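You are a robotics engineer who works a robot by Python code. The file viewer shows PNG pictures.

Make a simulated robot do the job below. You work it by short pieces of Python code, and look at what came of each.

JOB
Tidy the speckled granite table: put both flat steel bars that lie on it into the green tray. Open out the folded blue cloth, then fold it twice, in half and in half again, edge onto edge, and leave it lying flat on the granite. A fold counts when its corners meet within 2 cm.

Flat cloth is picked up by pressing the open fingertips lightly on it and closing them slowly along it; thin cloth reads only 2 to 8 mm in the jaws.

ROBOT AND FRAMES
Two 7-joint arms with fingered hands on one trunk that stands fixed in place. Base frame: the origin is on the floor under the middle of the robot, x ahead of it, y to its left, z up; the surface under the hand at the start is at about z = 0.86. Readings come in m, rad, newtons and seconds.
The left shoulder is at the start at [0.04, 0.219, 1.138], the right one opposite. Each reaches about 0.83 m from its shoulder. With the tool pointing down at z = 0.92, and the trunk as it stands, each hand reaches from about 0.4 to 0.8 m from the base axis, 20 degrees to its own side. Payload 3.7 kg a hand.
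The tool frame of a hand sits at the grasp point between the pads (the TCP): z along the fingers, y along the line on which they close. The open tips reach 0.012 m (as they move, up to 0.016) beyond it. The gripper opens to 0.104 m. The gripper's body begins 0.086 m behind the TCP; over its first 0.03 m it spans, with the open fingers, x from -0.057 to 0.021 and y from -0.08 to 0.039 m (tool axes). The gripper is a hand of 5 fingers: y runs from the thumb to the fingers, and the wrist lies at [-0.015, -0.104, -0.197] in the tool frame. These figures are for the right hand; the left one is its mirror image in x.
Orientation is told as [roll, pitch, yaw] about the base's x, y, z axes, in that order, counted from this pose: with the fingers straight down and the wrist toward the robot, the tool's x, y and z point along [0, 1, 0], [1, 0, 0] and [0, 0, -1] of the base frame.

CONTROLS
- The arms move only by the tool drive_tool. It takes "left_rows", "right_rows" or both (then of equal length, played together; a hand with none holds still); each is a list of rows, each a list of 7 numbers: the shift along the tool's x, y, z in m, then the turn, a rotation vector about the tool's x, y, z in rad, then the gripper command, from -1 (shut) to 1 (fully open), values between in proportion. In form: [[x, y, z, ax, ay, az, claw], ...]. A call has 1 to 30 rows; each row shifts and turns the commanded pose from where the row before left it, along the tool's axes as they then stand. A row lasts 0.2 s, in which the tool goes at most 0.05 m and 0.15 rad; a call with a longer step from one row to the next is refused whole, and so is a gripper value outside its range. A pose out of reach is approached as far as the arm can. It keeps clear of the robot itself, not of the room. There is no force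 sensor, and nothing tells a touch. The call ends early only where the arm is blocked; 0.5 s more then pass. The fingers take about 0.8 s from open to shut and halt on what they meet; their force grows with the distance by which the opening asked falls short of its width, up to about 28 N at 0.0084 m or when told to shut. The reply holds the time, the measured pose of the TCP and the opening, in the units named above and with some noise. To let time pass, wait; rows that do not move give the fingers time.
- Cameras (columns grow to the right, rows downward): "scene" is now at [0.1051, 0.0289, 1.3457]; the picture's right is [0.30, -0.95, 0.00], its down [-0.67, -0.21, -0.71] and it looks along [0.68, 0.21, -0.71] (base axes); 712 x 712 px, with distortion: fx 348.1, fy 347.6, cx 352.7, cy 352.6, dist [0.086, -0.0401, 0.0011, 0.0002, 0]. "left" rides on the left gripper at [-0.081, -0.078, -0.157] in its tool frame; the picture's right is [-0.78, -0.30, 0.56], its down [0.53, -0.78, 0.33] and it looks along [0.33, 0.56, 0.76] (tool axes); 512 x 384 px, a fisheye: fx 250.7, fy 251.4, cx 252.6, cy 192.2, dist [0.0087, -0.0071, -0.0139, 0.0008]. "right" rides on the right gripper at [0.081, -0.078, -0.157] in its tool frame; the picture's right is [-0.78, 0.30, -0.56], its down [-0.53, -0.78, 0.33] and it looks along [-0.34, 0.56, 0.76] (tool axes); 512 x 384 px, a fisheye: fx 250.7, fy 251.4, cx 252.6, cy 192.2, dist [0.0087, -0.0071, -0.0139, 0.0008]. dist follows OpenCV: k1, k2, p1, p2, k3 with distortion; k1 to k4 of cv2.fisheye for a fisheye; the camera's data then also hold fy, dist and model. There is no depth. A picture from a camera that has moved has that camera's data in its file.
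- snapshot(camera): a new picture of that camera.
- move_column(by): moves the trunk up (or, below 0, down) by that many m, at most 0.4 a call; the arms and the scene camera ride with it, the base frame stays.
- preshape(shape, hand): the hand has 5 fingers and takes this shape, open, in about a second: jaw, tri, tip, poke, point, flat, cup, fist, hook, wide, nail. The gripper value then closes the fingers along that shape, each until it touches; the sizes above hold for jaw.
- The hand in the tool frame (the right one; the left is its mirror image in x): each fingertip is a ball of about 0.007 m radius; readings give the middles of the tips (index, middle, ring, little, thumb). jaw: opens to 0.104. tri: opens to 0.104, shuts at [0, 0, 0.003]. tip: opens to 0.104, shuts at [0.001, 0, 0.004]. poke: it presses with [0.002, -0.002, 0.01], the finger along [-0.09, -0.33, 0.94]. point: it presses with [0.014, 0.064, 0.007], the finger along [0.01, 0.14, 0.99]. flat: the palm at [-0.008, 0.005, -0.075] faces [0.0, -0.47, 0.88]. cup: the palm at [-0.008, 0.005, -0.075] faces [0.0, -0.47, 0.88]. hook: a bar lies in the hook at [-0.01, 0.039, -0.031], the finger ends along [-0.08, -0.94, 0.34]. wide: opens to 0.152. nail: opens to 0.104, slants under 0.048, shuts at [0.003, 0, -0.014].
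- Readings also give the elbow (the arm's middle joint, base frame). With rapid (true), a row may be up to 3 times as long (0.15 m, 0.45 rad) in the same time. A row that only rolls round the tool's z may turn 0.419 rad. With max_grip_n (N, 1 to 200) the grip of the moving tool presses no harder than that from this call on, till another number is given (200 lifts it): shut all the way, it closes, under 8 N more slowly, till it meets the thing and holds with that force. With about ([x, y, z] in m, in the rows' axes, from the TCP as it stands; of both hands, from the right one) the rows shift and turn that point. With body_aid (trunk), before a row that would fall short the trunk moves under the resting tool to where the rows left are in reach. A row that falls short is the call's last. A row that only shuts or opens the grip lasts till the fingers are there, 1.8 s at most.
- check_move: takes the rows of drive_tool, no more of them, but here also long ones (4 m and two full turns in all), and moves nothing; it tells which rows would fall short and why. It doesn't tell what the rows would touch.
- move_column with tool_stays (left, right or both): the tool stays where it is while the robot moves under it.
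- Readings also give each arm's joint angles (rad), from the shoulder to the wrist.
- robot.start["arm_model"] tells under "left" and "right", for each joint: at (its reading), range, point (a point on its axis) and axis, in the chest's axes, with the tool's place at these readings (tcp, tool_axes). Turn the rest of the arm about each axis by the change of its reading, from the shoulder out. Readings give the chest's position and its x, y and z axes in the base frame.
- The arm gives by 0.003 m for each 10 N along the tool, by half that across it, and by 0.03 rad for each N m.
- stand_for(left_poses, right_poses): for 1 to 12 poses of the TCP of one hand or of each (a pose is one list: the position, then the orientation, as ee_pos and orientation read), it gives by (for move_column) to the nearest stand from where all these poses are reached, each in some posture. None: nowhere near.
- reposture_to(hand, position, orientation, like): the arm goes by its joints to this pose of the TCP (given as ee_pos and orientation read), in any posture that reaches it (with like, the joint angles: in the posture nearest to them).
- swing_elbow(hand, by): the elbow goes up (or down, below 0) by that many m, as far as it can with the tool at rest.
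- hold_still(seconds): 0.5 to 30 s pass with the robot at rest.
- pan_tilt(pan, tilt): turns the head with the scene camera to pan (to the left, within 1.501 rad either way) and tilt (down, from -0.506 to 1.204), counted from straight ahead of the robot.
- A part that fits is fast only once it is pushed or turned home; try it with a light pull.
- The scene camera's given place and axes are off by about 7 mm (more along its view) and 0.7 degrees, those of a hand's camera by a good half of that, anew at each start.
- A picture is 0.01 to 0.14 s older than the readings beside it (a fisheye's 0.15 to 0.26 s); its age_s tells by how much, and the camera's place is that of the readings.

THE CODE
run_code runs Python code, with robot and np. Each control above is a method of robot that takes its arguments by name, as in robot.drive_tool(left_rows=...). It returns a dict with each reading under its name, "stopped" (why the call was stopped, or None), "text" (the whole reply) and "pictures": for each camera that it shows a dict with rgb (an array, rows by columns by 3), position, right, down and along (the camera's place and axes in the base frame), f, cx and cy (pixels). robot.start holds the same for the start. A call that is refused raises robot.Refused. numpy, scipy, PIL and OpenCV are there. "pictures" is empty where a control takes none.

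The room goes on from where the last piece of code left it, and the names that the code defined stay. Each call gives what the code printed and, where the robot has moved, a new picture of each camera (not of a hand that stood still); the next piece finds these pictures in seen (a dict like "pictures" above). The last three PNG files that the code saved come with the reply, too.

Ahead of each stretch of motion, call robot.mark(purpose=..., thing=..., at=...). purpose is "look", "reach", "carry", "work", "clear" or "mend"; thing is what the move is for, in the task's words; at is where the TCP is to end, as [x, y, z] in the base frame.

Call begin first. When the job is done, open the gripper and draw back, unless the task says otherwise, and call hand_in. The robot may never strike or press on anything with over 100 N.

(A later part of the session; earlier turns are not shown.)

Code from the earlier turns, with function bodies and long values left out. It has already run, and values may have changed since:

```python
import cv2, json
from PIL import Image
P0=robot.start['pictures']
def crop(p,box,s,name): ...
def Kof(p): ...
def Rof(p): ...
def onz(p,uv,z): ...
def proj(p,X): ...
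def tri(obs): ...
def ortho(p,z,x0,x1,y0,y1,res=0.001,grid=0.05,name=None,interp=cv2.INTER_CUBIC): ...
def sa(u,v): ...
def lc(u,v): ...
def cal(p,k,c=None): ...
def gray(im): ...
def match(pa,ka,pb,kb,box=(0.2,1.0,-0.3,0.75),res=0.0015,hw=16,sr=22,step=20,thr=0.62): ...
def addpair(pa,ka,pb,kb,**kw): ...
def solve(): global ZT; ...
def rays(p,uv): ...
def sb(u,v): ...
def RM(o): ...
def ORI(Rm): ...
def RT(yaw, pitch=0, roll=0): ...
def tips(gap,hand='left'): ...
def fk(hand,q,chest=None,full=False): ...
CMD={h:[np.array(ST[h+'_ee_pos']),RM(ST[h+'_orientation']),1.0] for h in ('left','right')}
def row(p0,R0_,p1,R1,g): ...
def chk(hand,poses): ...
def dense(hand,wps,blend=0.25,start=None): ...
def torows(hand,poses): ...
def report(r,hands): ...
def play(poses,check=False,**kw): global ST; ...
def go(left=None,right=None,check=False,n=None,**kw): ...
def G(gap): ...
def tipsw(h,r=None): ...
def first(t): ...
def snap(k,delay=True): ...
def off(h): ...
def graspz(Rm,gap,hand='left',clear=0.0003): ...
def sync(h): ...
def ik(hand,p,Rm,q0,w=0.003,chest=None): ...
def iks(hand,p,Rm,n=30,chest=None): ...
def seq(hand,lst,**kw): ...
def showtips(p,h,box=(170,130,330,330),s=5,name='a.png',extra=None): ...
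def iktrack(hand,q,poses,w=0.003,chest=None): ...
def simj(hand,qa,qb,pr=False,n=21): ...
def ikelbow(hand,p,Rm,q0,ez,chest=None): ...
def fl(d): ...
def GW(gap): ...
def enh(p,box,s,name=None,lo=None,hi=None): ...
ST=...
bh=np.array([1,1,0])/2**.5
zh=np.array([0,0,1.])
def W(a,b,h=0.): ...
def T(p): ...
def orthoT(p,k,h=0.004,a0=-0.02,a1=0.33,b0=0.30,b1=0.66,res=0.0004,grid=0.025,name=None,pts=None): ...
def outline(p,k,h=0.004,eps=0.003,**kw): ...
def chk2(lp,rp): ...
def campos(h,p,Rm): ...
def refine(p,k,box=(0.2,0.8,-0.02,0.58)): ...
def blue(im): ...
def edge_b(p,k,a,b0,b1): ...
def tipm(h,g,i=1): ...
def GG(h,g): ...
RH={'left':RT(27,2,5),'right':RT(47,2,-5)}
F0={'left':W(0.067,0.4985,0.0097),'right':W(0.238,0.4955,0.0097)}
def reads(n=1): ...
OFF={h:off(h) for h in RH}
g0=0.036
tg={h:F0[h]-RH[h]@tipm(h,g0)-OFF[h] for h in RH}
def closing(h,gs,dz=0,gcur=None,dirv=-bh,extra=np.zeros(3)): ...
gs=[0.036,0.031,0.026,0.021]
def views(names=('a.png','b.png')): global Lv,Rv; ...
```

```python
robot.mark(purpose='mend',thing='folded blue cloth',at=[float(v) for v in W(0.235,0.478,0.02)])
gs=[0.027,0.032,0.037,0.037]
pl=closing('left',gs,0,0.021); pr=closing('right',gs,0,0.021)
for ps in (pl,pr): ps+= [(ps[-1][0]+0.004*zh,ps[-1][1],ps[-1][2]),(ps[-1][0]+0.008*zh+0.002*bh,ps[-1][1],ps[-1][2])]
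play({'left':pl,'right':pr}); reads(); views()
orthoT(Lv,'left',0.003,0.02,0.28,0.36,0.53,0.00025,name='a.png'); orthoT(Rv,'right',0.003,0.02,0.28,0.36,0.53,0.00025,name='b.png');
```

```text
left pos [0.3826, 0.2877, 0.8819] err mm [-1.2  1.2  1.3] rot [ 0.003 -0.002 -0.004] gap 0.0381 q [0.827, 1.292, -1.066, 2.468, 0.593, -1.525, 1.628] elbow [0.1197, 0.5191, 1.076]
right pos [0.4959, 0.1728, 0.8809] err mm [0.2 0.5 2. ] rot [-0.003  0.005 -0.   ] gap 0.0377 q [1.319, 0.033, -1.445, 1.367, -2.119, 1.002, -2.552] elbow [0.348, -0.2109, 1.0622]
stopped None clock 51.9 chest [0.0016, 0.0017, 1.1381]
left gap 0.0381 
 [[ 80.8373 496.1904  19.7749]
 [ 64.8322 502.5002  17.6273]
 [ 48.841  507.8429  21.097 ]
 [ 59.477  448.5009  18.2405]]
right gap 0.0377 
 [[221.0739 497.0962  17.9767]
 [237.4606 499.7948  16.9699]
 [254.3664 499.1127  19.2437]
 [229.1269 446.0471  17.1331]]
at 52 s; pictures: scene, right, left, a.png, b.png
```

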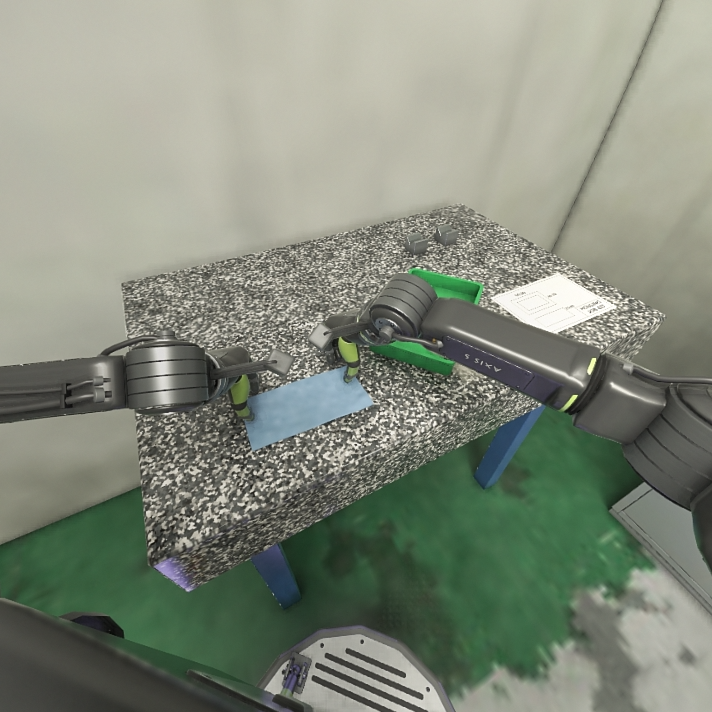

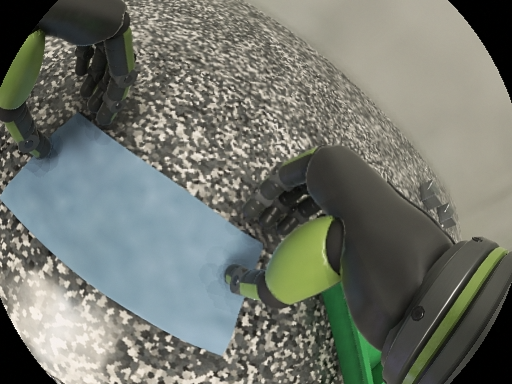

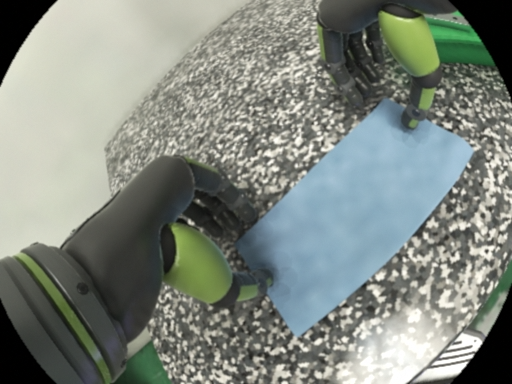

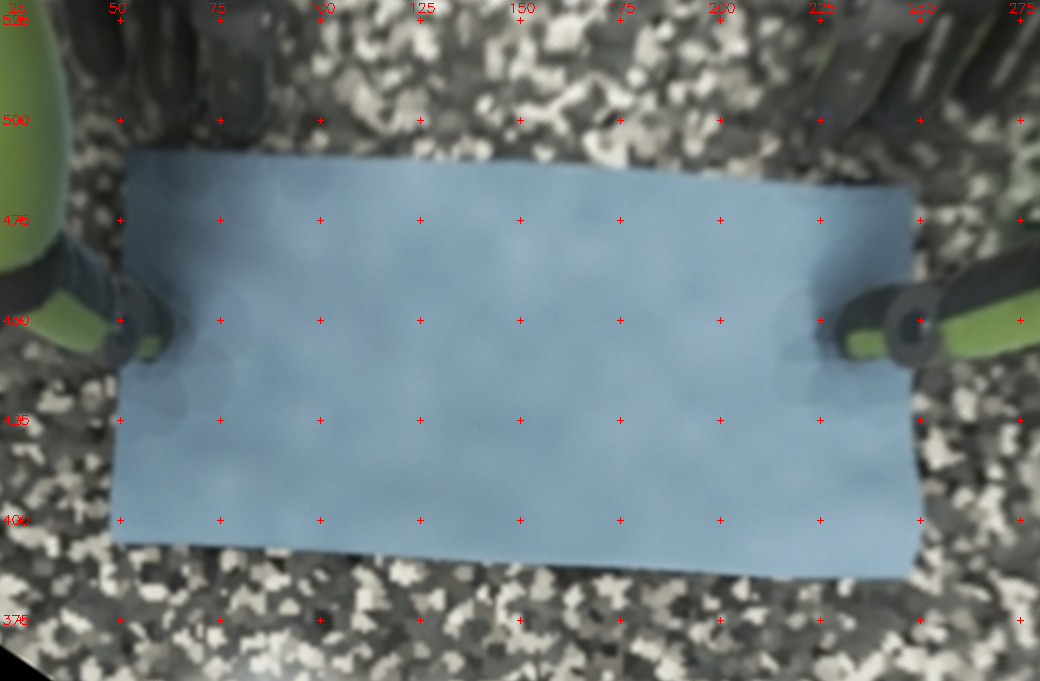

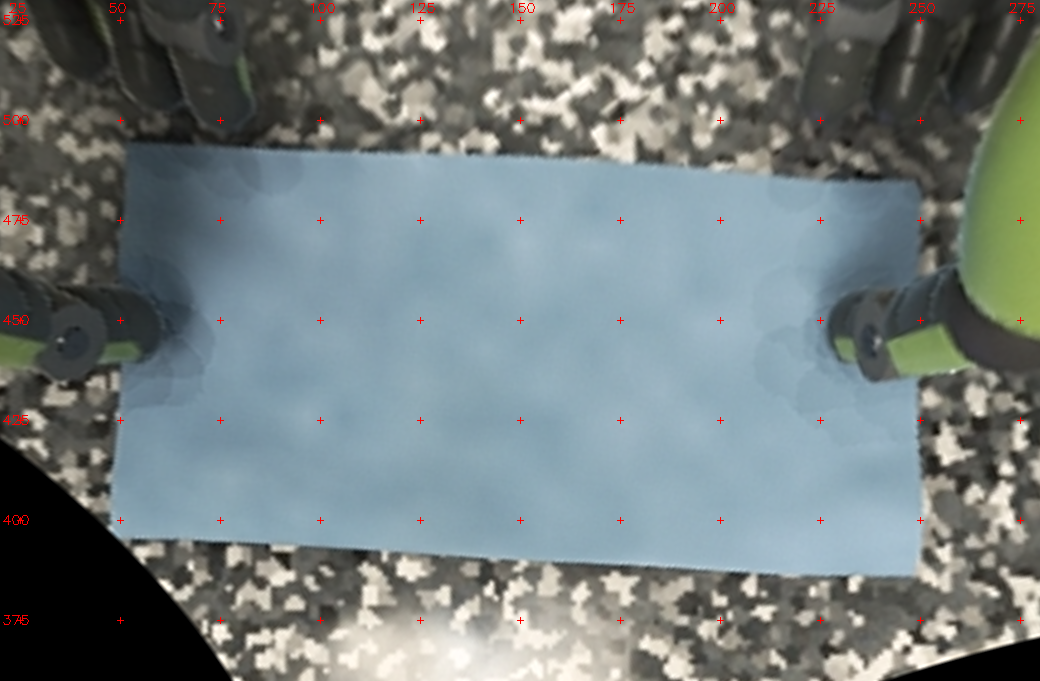

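```python
def avg(k,n=6):
    ss=[snap(k) for _ in range(n)]; p=dict(ss[-1]); p['rgb']=np.clip(np.mean([s['rgb'] for s in ss],0)+.5,0,255).astype(np.uint8); return p
La,Ra_=avg('left'),avg('right')
def stretch(im,g=3.0):
    a=im.astype(np.float32); m=(a[...,2]-a[...,0])>18; med=np.median(a[m],0); return np.clip((a-med)*g+med+10,0,255).astype(np.uint8)
A=stretch(orthoT(La,'left',0.003,0.19,0.265,0.455,0.505,0.00015,0),2); B=stretch(orthoT(Ra_,'right',0.003,0.19,0.265,0.455,0.505,0.00015,0),2)
C=stretch(orthoT(La,'left',0.003,0.035,0.11,0.46,0.51,0.00015,0),2); D=stretch(orthoT(Ra_,'right',0.003,0.035,0.11,0.46,0.51,0.00015,0),2)
hh=min(x.shape[0] for x in (A,B,C,D)); ww=min(x.shape[1] for x in (A,B,C,D))
Image.fromarray(np.vstack([np.hstack([C[:hh,:ww],A[:hh,:ww]]),np.hstack([D[:hh,:ww],B[:hh,:ww]])])).save('a.png')
```

```text
at 52 s; pictures: a.png
```

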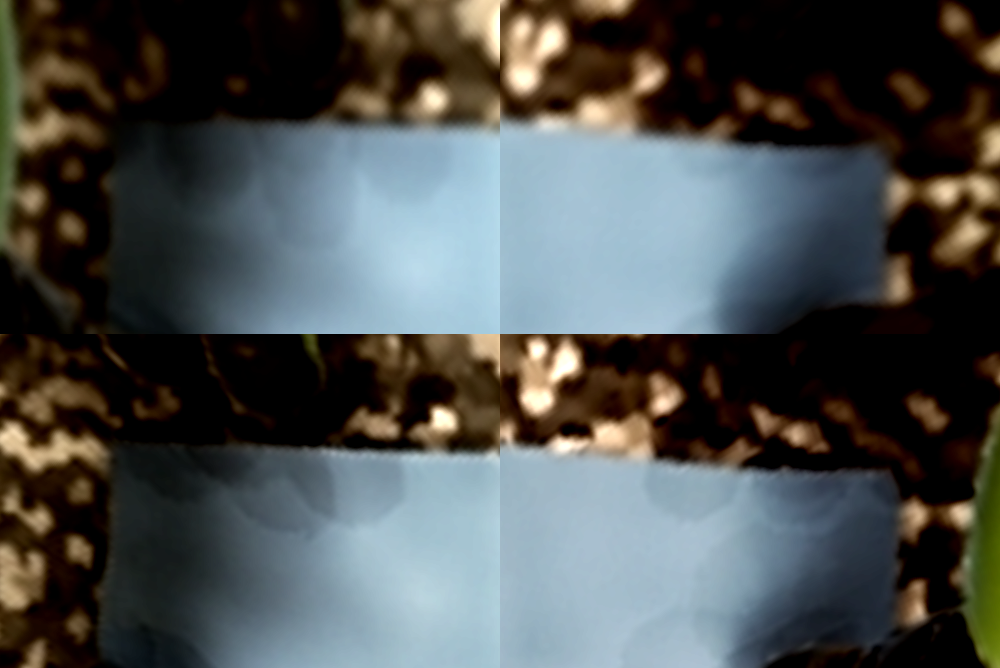

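```python
from scipy.optimize import brentq
def pinpose(h,f,ht,g,yaw,roll,i=1):
    # f: table coords of the finger tip's middle; ht: height of the thumb tip's middle
    gg=max(g,0)
    fn=lambda pt:(RT(yaw,pt,roll)@(tipm(h,gg,4)-tipm(h,gg,i)))[2]-(ht-f[2])
    pt=brentq(fn,-60,60); Rm=RT(yaw,pt,roll)
    return (W(*f)-Rm@tipm(h,gg,i)-OFF[h],Rm,GG(h,g)),pt
OFF={h:off(h) for h in RH}; print(OFF)
ps,pt=pinpose('right',(0.239,0.4935,0.0074),0.0097,0.041,46,-4); print(pt)
robot.mark(purpose='work',thing='folded blue cloth: catch the top layer at its corner',at=[float(v) for v in ps[0]])
play({'right':[(ps[0]+0.005*zh,ps[1],ps[2]),(ps[0]+0.0015*zh,ps[1],ps[2]),ps]}); reads(); print(ST['right_fingertips'])
Lv,Rv=snap('left'),snap('right'); crop(Lv,(320,50,440,150),9,'a.png'); crop(Rv,(200,170,320,310),8,'b.png')
```

```text
{'left': array([-0.0012,  0.0012,  0.0013]), 'right': array([0.0002, 0.0005, 0.002 ])}
-0.24132218013356035
right pos [0.4914, 0.1685, 0.8738] err mm [0.8 1.8 3.5] rot [0.008 0.001 0.001] gap 0.0407 q [1.318, 0.031, -1.461, 1.377, -2.133, 1.031, -2.519] elbow [0.3523, -0.2077, 1.0638]
stopped None clock 52.8 chest [0.0016, 0.0016, 1.1381]
left gap 0.0376 
 [[ 80.9787 496.049   19.5749]
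 [ 64.9736 502.3587  17.4273]
 [ 48.9825 507.7015  20.897 ]
 [ 59.6184 448.3595  18.0405]]
right gap 0.0407 
 [[221.4243 493.7997  10.2023]
 [238.3836 493.9164   9.011 ]
 [255.6842 495.3361  11.3034]
 [228.8301 437.5273  10.6647]]
[[0.0061, 0.0273, 0.0041], [-0.0109, 0.0271, 0.004], [-0.028, 0.0282, 0.0004], [-0.0433, 0.0306, -0.0115], [-0.0002, -0.0291, 0.0031]]
at 53 s; pictures: scene, right, a.png, b.png
```

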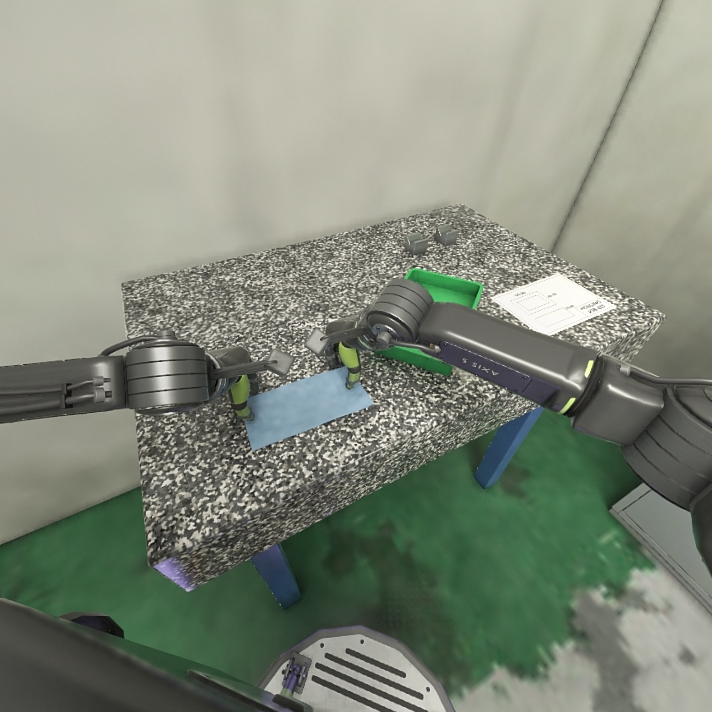

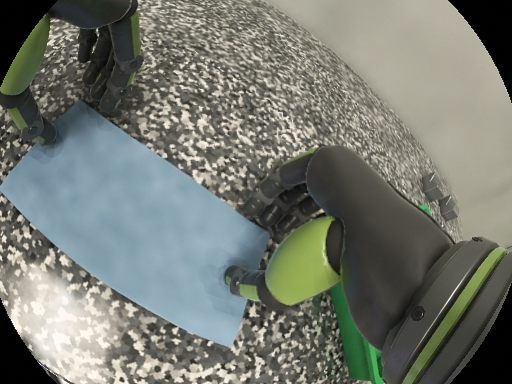

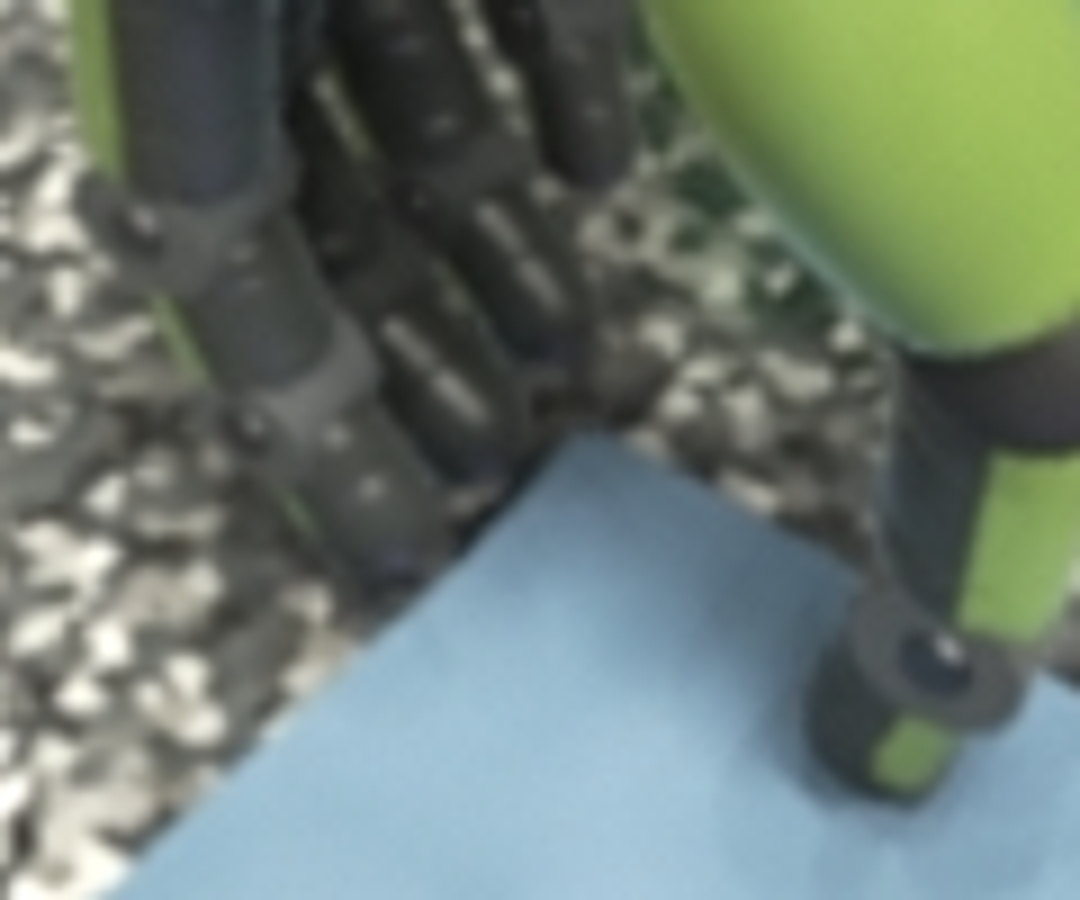

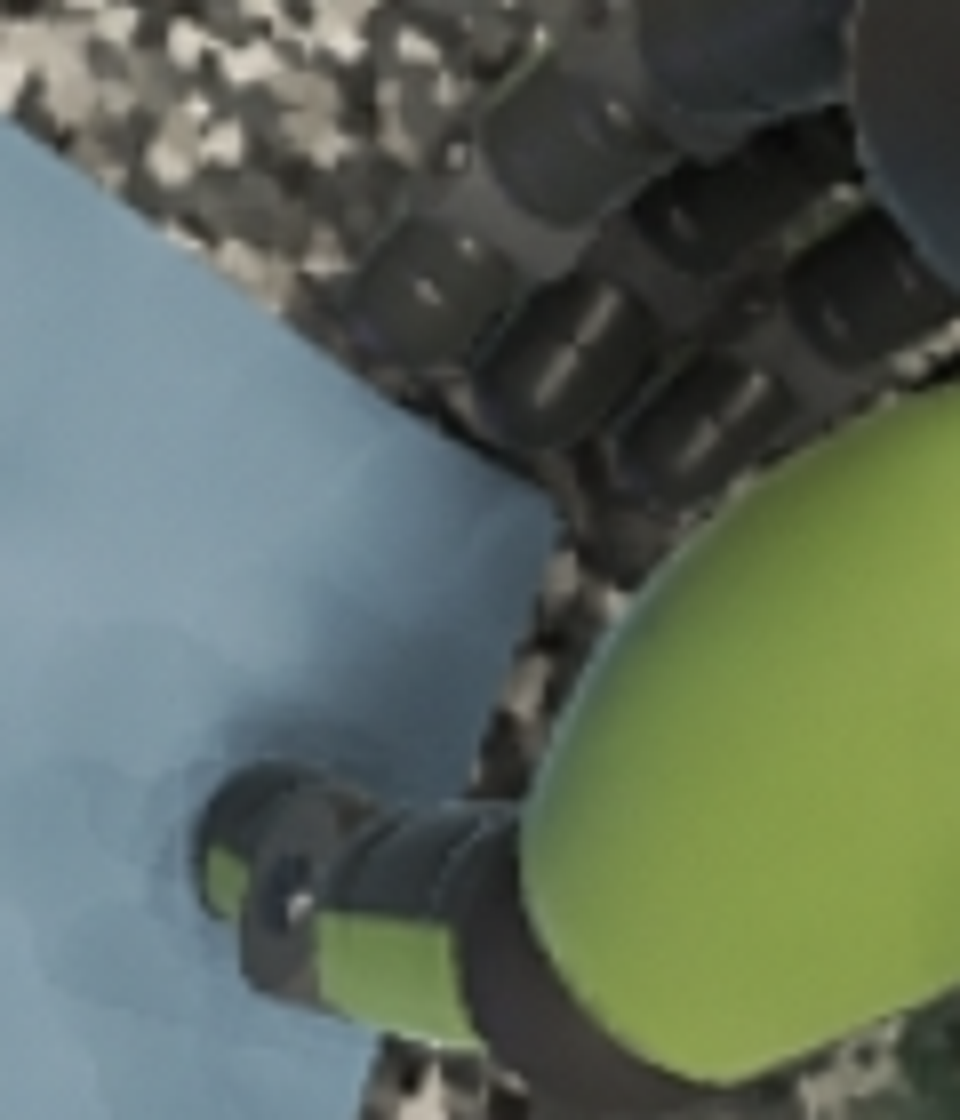

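```python
def pageturn(h,a,bthumb,steps,ht,yaw,roll):
    out=[]
    for g,hf in steps: out.append(pinpose(h,(a,bthumb+max(g,0)+0.0147,hf),ht,g,yaw,roll)[0])
    return out
bt=0.4935-0.041-0.0147
play({'right':pageturn('right',0.239,bt,[(0.041,0.0060),(0.041,0.0060),(0.037,0.0064),(0.033,0.0082),(0.029,0.0102),(0.025,0.0118)],0.0097,46,-4)}); reads(); print(ST['right_fingertips'])
Lv,Rv=snap('left'),snap('right'); crop(Lv,(320,50,440,150),9,'a.png'); crop(Rv,(200,170,320,310),8,'b.png')
```

```text
right pos [0.4843, 0.1614, 0.8743] err mm [-0.3  0.5  1.8] rot [0.001 0.003 0.001] gap 0.0255 q [1.285, 0.108, -1.471, 1.513, -2.265, 0.969, -2.423] elbow [0.3452, -0.234, 1.0515]
stopped None clock 54.5 chest [0.0014, 0.0013, 1.1381]
left gap 0.0376 
 [[ 80.9787 495.9075  19.7749]
 [ 64.9736 502.2173  17.6273]
 [ 48.9825 507.56    21.097 ]
 [ 59.6184 448.2181  18.2405]]
right gap 0.0255 
 [[221.9498 475.9806  12.2234]
 [238.9071 478.3518  11.7909]
 [254.7914 476.2751  14.3123]
 [227.4926 439.8482  10.6405]]
[[0.0057, 0.0192, 0.0045], [-0.0113, 0.0212, 0.0039], [-0.0269, 0.0191, 0.0], [-0.0426, 0.021, -0.0119], [0.001, -0.017, 0.002]]
at 55 s; pictures: scene, right, a.png, b.png
```

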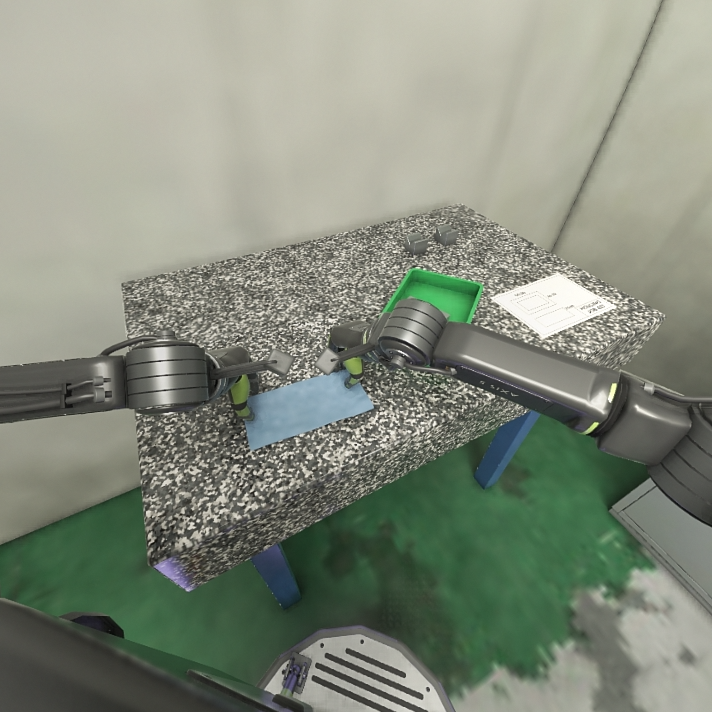

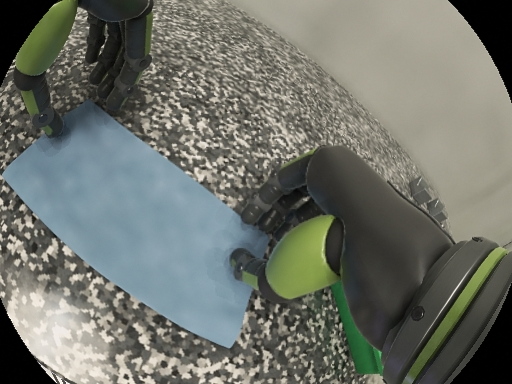

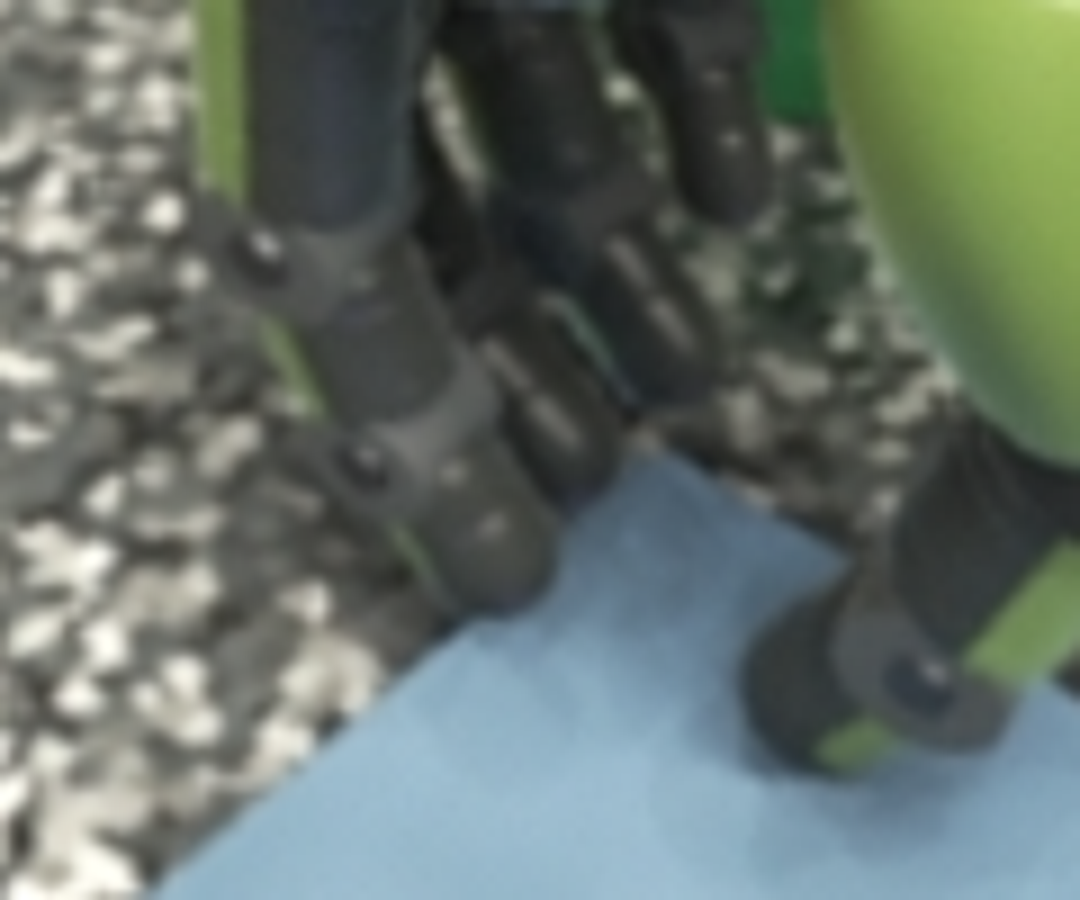

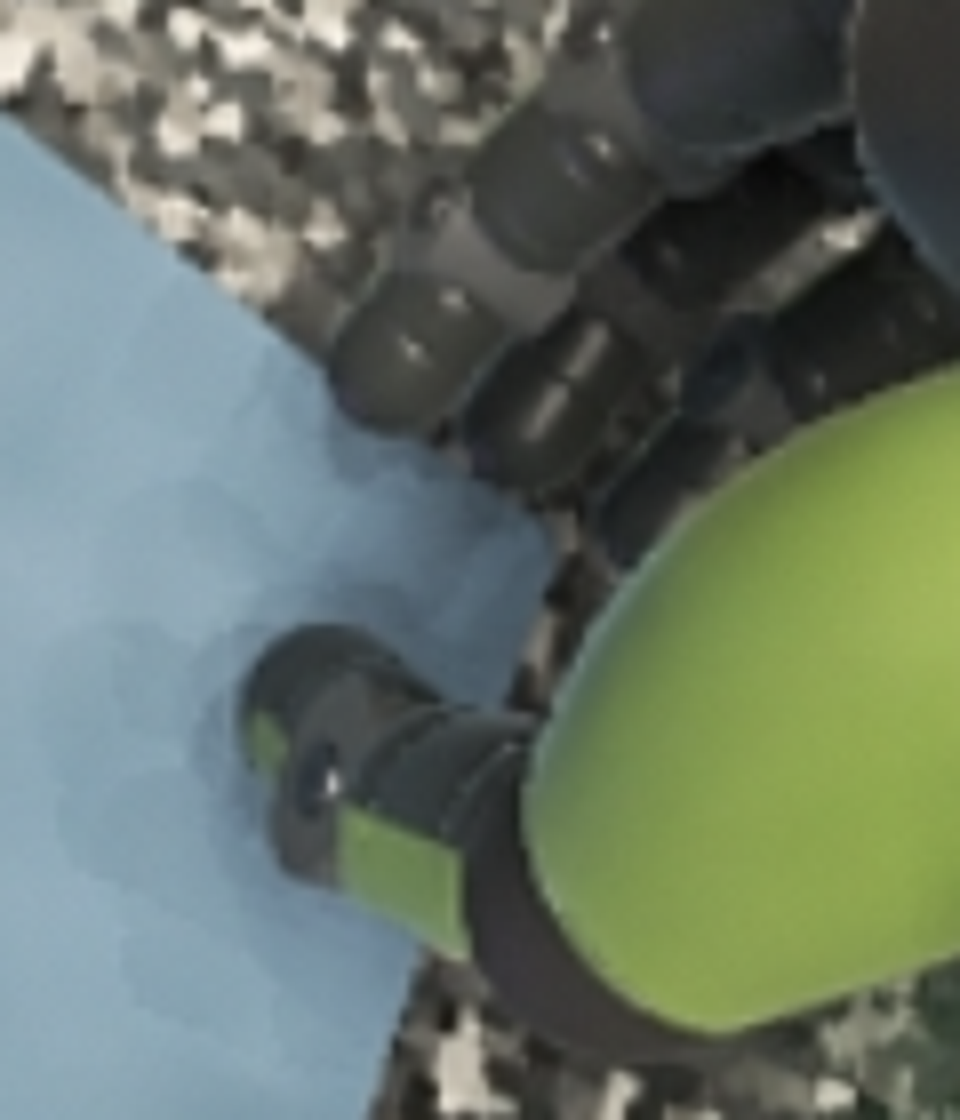

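```python
orthoT(Lv,'left',0.003,0.02,0.28,0.36,0.53,0.00025,name='a.png',pts=T(tipsw('right'))); orthoT(Rv,'right',0.003,0.02,0.28,0.36,0.53,0.00025,name='b.png'); print(ST['text'])
```

```text
clock: 54.5
left_ee_pos: [0.3825, 0.2874, 0.8819]
left_orientation: [-0.086, -0.038, 0.467]
left_finger_gap: 0.0376
left_shape: wide
left_fingertips: [[-0.0058, 0.0253, 0.0036], [0.0115, 0.0262, 0.0043], [0.028, 0.0264, -0.0006], [0.0426, 0.0284, -0.0124], [-0.0005, -0.0267, 0.0027]]
left_joint angles: [0.827, 1.292, -1.066, 2.468, 0.593, -1.525, 1.63]
left_elbow: [0.1239, 0.5186, 1.0747]
right_ee_pos: [0.4843, 0.1614, 0.8743]
right_orientation: [0.073, -0.103, 0.804]
right_finger_gap: 0.0255
right_shape: jaw
right_fingertips: [[0.0057, 0.0192, 0.0045], [-0.0113, 0.0212, 0.0039], [-0.0269, 0.0191, 0.0], [-0.0426, 0.021, -0.0119], [0.001, -0.017, 0.002]]
right_joint angles: [1.285, 0.108, -1.471, 1.513, -2.265, 0.969, -2.423]
right_elbow: [0.3452, -0.234, 1.0515]
right joints allow a turn about the tool's z of: [1.571, -0.349]
trunk travel left (down, up): [-0.374, 0.098]
chest position: [0.0014, 0.0013, 1.1381]
chest axes: [[1.0, 0.0, -0.0016], [0.0, 1.0, -0.0017], [0.0016, 0.0017, 1.0]]
head pan, tilt: [0.304, 0.784]
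at 55 s; pictures: a.png, b.png
```

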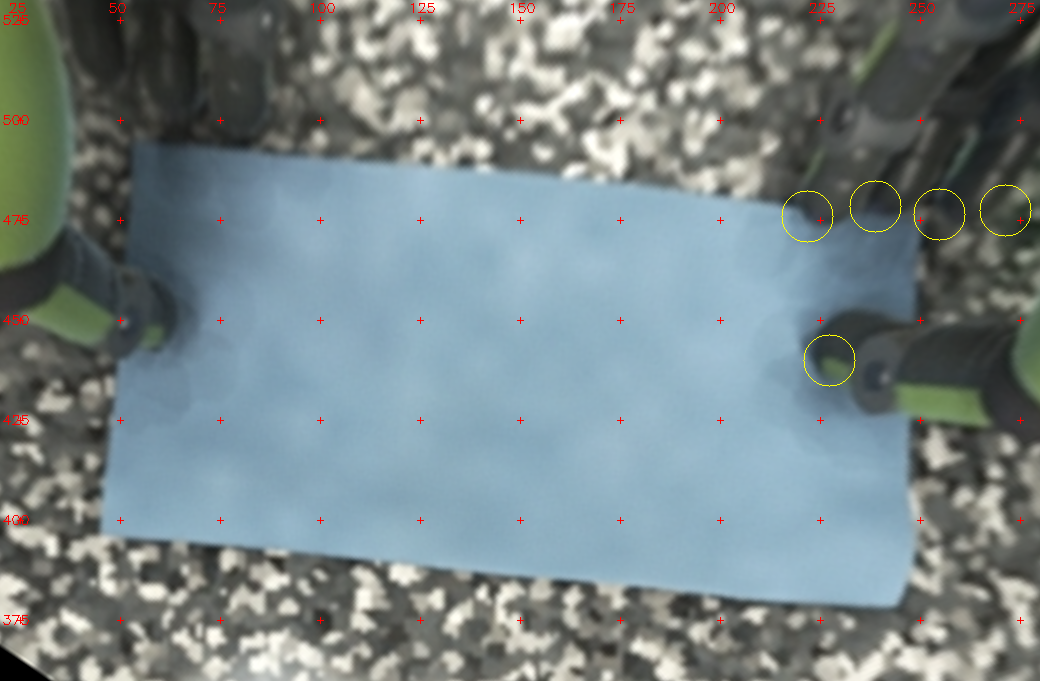

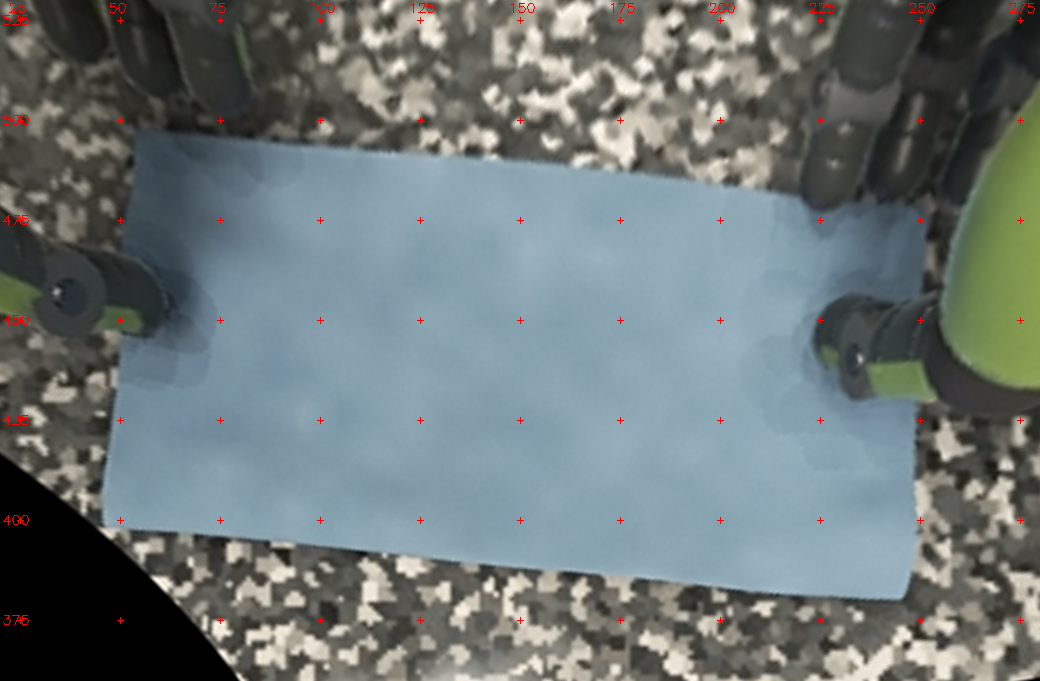

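```python
robot.mark(purpose='mend',thing='folded blue cloth: catch the top layer at its corner',at=[float(v) for v in W(0.233,0.46,0.011)])
def pp(h,a,b,hf,ht,g,yaw,roll): return pinpose(h,(a,b,hf),ht,g,yaw,roll)[0]
play({'right':[pp('right',0.239,0.482,0.0135,0.0135,0.033,44,-4),pp('right',0.239,0.488,0.012,0.0135,0.041,44,-4),pp('right',0.239,0.488,0.008,0.010,0.041,44,-4),pp('right',0.239,0.488,0.005,0.0075,0.041,44,-4)]}); reads(); print(ST['right_fingertips'])
```

```text
right pos [0.487, 0.1646, 0.8723] err mm [0.7 0.8 4.3] rot [ 0.006 -0.006 -0.004] gap 0.0415 q [1.318, 0.04, -1.471, 1.415, -2.175, 1.052, -2.443] elbow [0.3436, -0.2136, 1.0628]
stopped None clock 55.7 chest [0.0013, 0.0014, 1.1382]
left gap 0.0376 
 [[ 81.0494 495.6954  19.8749]
 [ 65.0443 502.0052  17.7273]
 [ 49.0532 507.3479  21.197 ]
 [ 59.6891 448.006   18.3405]]
right gap 0.0415 
 [[221.9143 489.1904   8.7857]
 [239.6855 488.711    7.8399]
 [255.5449 488.0682  11.1377]
 [227.2623 431.4619   9.6701]]
[[0.0064, 0.0283, 0.004], [-0.0114, 0.0282, 0.0037], [-0.027, 0.0279, -0.0007], [-0.0423, 0.0306, -0.0126], [-0.0001, -0.0293, 0.0026]]
at 56 s; pictures: scene, right
```

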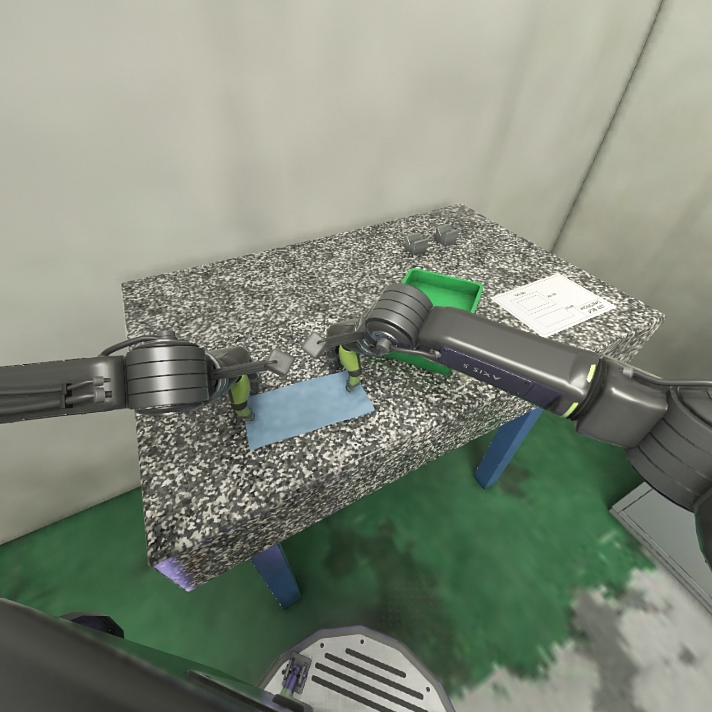

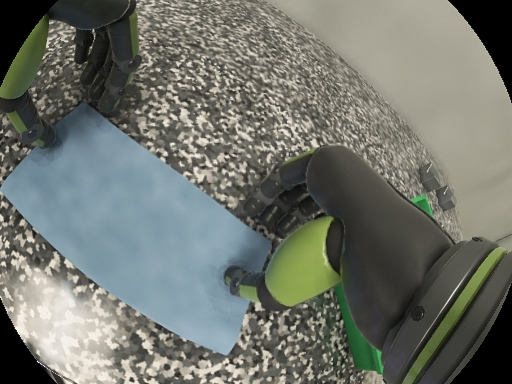

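```python
def livepose(h,n=4):
    ps=[snap(h) for _ in range(n)]; Rc_=np.mean([Rof(p) for p in ps],0); pc=np.mean([p['position'] for p in ps],0)
    p0=P0[h]; Rt0=RM(robot.start[h+'_orientation']); rel=Rt0.T@Rof(p0); 
    Rt=Rc_@rel.T; u,s,vt=np.linalg.svd(Rt); Rt=u@vt
    return pc-Rt@np.array([-0.081 if h=='left' else 0.081,-0.078,-0.157]),Rt,np.array([p['position'] for p in ps])
for h in ('left','right'):
    p,Rt,pp_=livepose(h); print(h,p,ST[h+'_ee_pos'],pp_.std(0))
print(robot.check_move(right_rows=[[0,0,0,0,0,0,CMD['right'][2]]])['text'])
Lv,Rv=avg('left',4),avg('right',4); Lq,Rq=refine(Lv,'left'),refine(Rv,'right'); print(Rq['position']-Rv['position'],Lq['position']-Lv['position'])
def overlay(p,k,box,s,name,h='right',rad=0.0065):
    q=cal(p,k); im=cv2.resize(p['rgb'][box[1]:box[3],box[0]:box[2]],None,fx=s,fy=s,interpolation=cv2.INTER_CUBIC); im=np.clip(255*(im/255.)**0.7,0,255).astype(np.uint8)
    for t in tipsw(h):
        d=t-q['position']; d/=np.linalg.norm(d); e1=np.cross(d,zh); e1/=np.linalg.norm(e1); e2=np.cross(d,e1); th=np.linspace(0,2*np.pi,24)[:,None]
        uv=proj(q,t+rad*(np.cos(th)*e1+np.sin(th)*e2)); cv2.polylines(im,[((uv-box[:2]+.5)*s).astype(np.int32)],True,(255,0,0),1)
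    Image.fromarray(im).save(name)
overlay(Lq,'left',(320,50,440,150),9,'a.png'); overlay(Rq,'right',(200,170,320,310),8,'b.png')
orthoT(Lq,'left',0.003,0.02,0.28,0.36,0.53,0.00025,name='c.png',pts=T(tipsw('right')));
```

```text
left [0.3815 0.2847 0.8802] [0.3824, 0.2872, 0.882] [0. 0. 0.]
right [0.4874 0.1656 0.873 ] [0.487, 0.1646, 0.8723] [0. 0. 0.]
every row is in reach
right fingertips at the last pose, as now bent (base frame): [[0.502, 0.188, 0.866], [0.514, 0.176, 0.865], [0.525, 0.165, 0.868], [0.537, 0.155, 0.879], [0.465, 0.145, 0.867]]
[-0.      0.0004  0.0003] [0.0015 0.0014 0.0005]
at 56 s; pictures: scene, a.png, b.png, c.png
```

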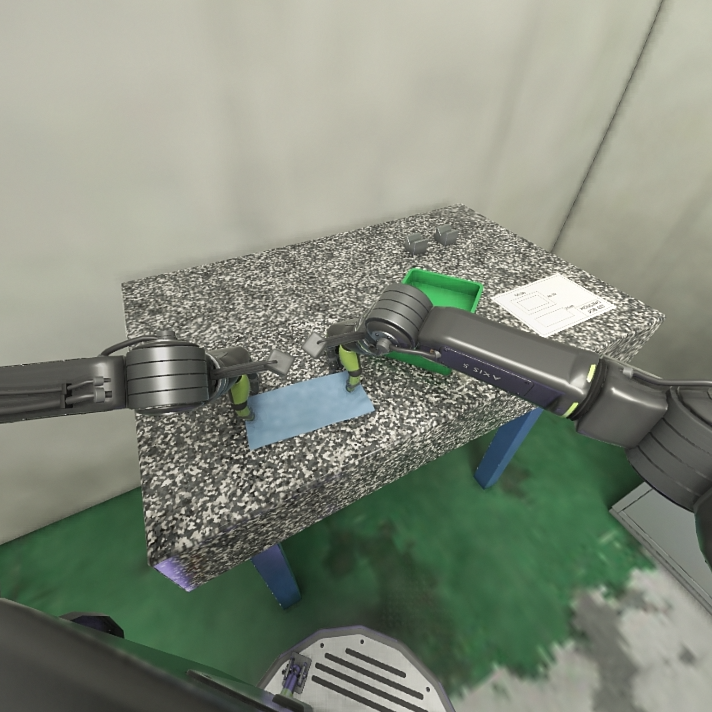

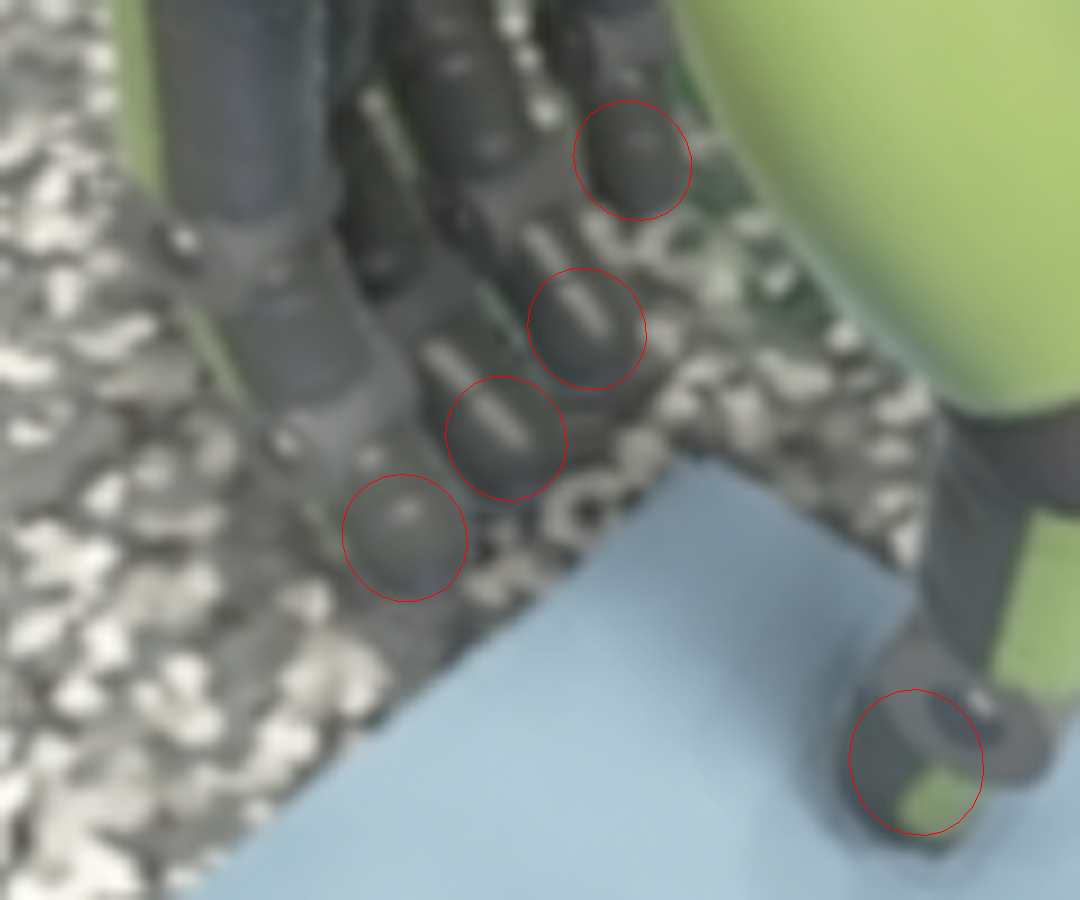

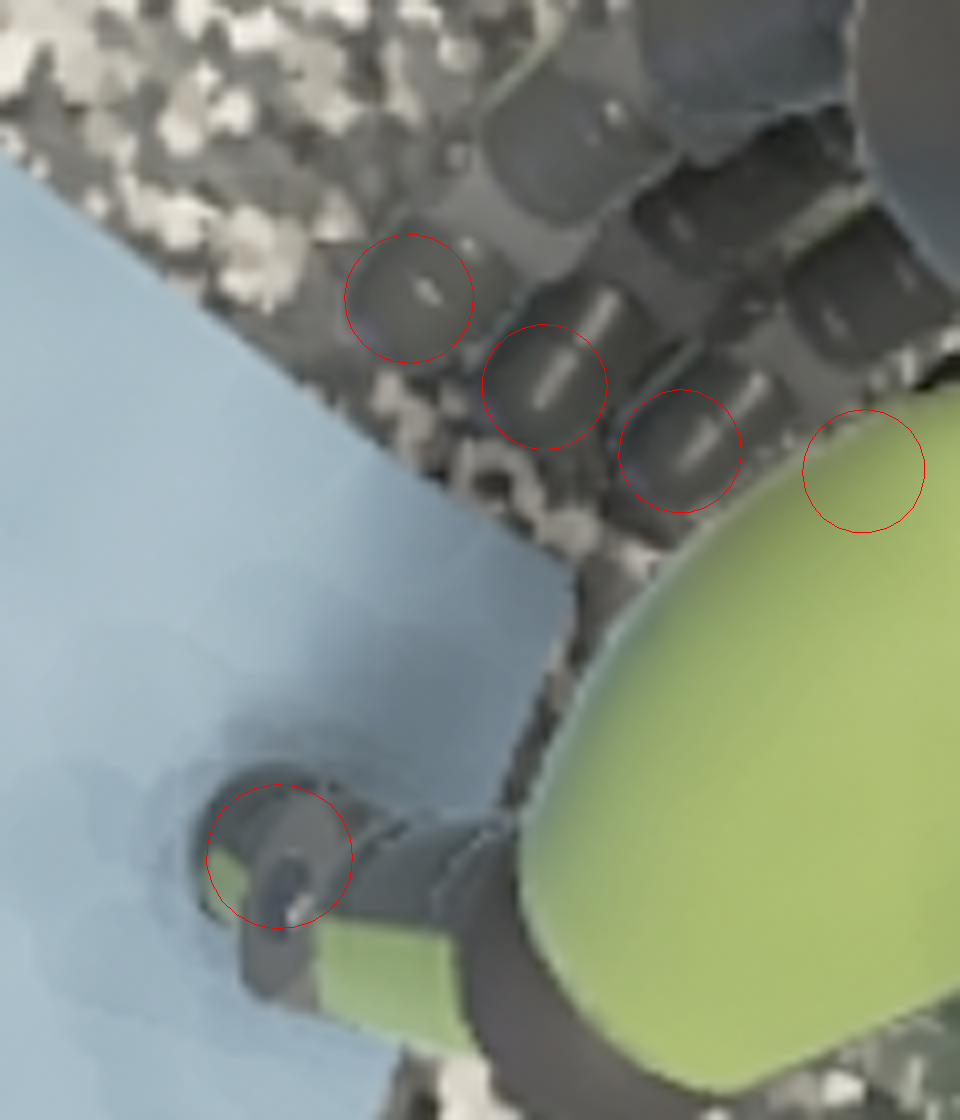

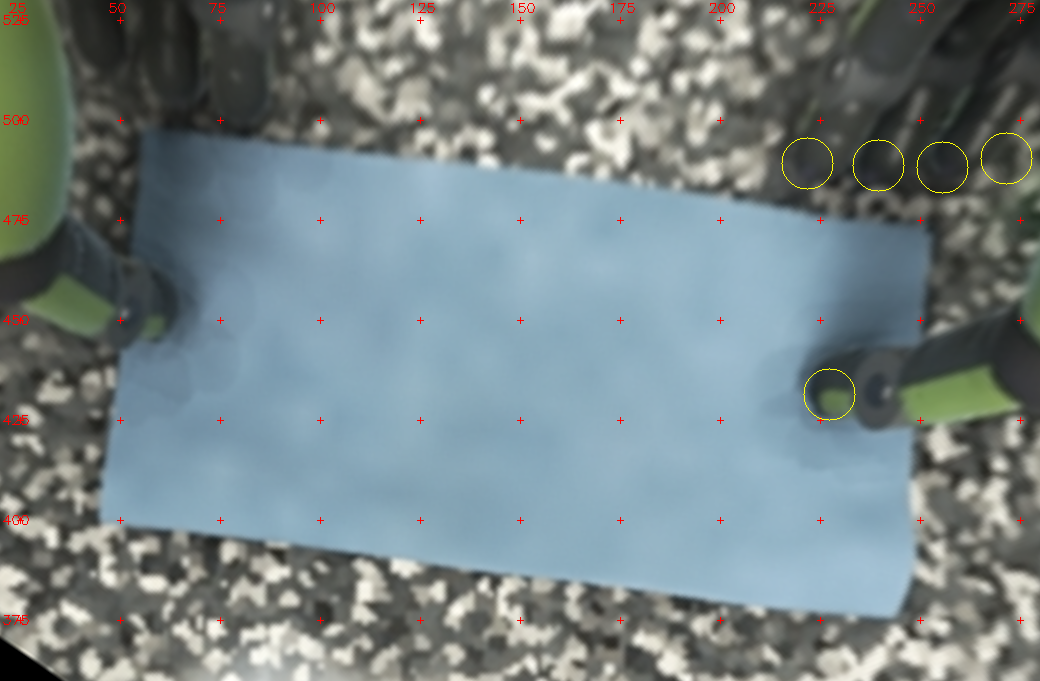

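```python
bt=0.488-0.041-0.0147
play({'right':pageturn('right',0.239,bt,[(0.041,0.005),(0.037,0.005),(0.033,0.005),(0.029,0.0052)],0.0065,44,-4)}); reads(); print(ST['right_fingertips'])
def closeups():
    global Lv,Rv
    Lv,Rv=avg('left',3),avg('right',3)
    def g(p,box,s,name):
        im=cv2.resize(p['rgb'][box[1]:box[3],box[0]:box[2]],None,fx=s,fy=s,interpolation=cv2.INTER_CUBIC); Image.fromarray(np.clip(255*(im/255.)**0.8,0,255).astype(np.uint8)).save(name)
    g(Lv,(330,60,450,170),8,'a.png'); g(Rv,(185,180,305,310),8,'b.png')
    orthoT(Lv,'left',0.003,0.02,0.28,0.35,0.52,0.00025,name='c.png',pts=T(tipsw('right')))
closeups()
```

```text
right pos [0.4818, 0.1593, 0.8714] err mm [-0.3 -0.1  3.8] rot [ 0.003  0.004 -0.002] gap 0.03 q [1.309, 0.07, -1.475, 1.463, -2.197, 1.044, -2.421] elbow [0.3444, -0.2222, 1.0589]
stopped None clock 57.0 chest [0.0018, 0.0024, 1.1388]
left gap 0.0376 
 [[ 80.9787 495.6247  19.8749]
 [ 64.9736 501.9345  17.7273]
 [ 48.9825 507.2772  21.197 ]
 [ 59.6184 447.9353  18.3405]]
right gap 0.03 
 [[221.9324 471.1764   9.8797]
 [238.9202 474.7772   8.1738]
 [255.2149 471.0341   9.6941]
 [226.6153 437.379    9.6077]]
[[0.0063, 0.0177, 0.0023], [-0.0107, 0.0216, 0.0028], [-0.0269, 0.0182, 0.0], [-0.0435, 0.0201, -0.0113], [0.001, -0.016, 0.0016]]
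at 57 s; pictures: scene, right, a.png, b.png, c.png
```

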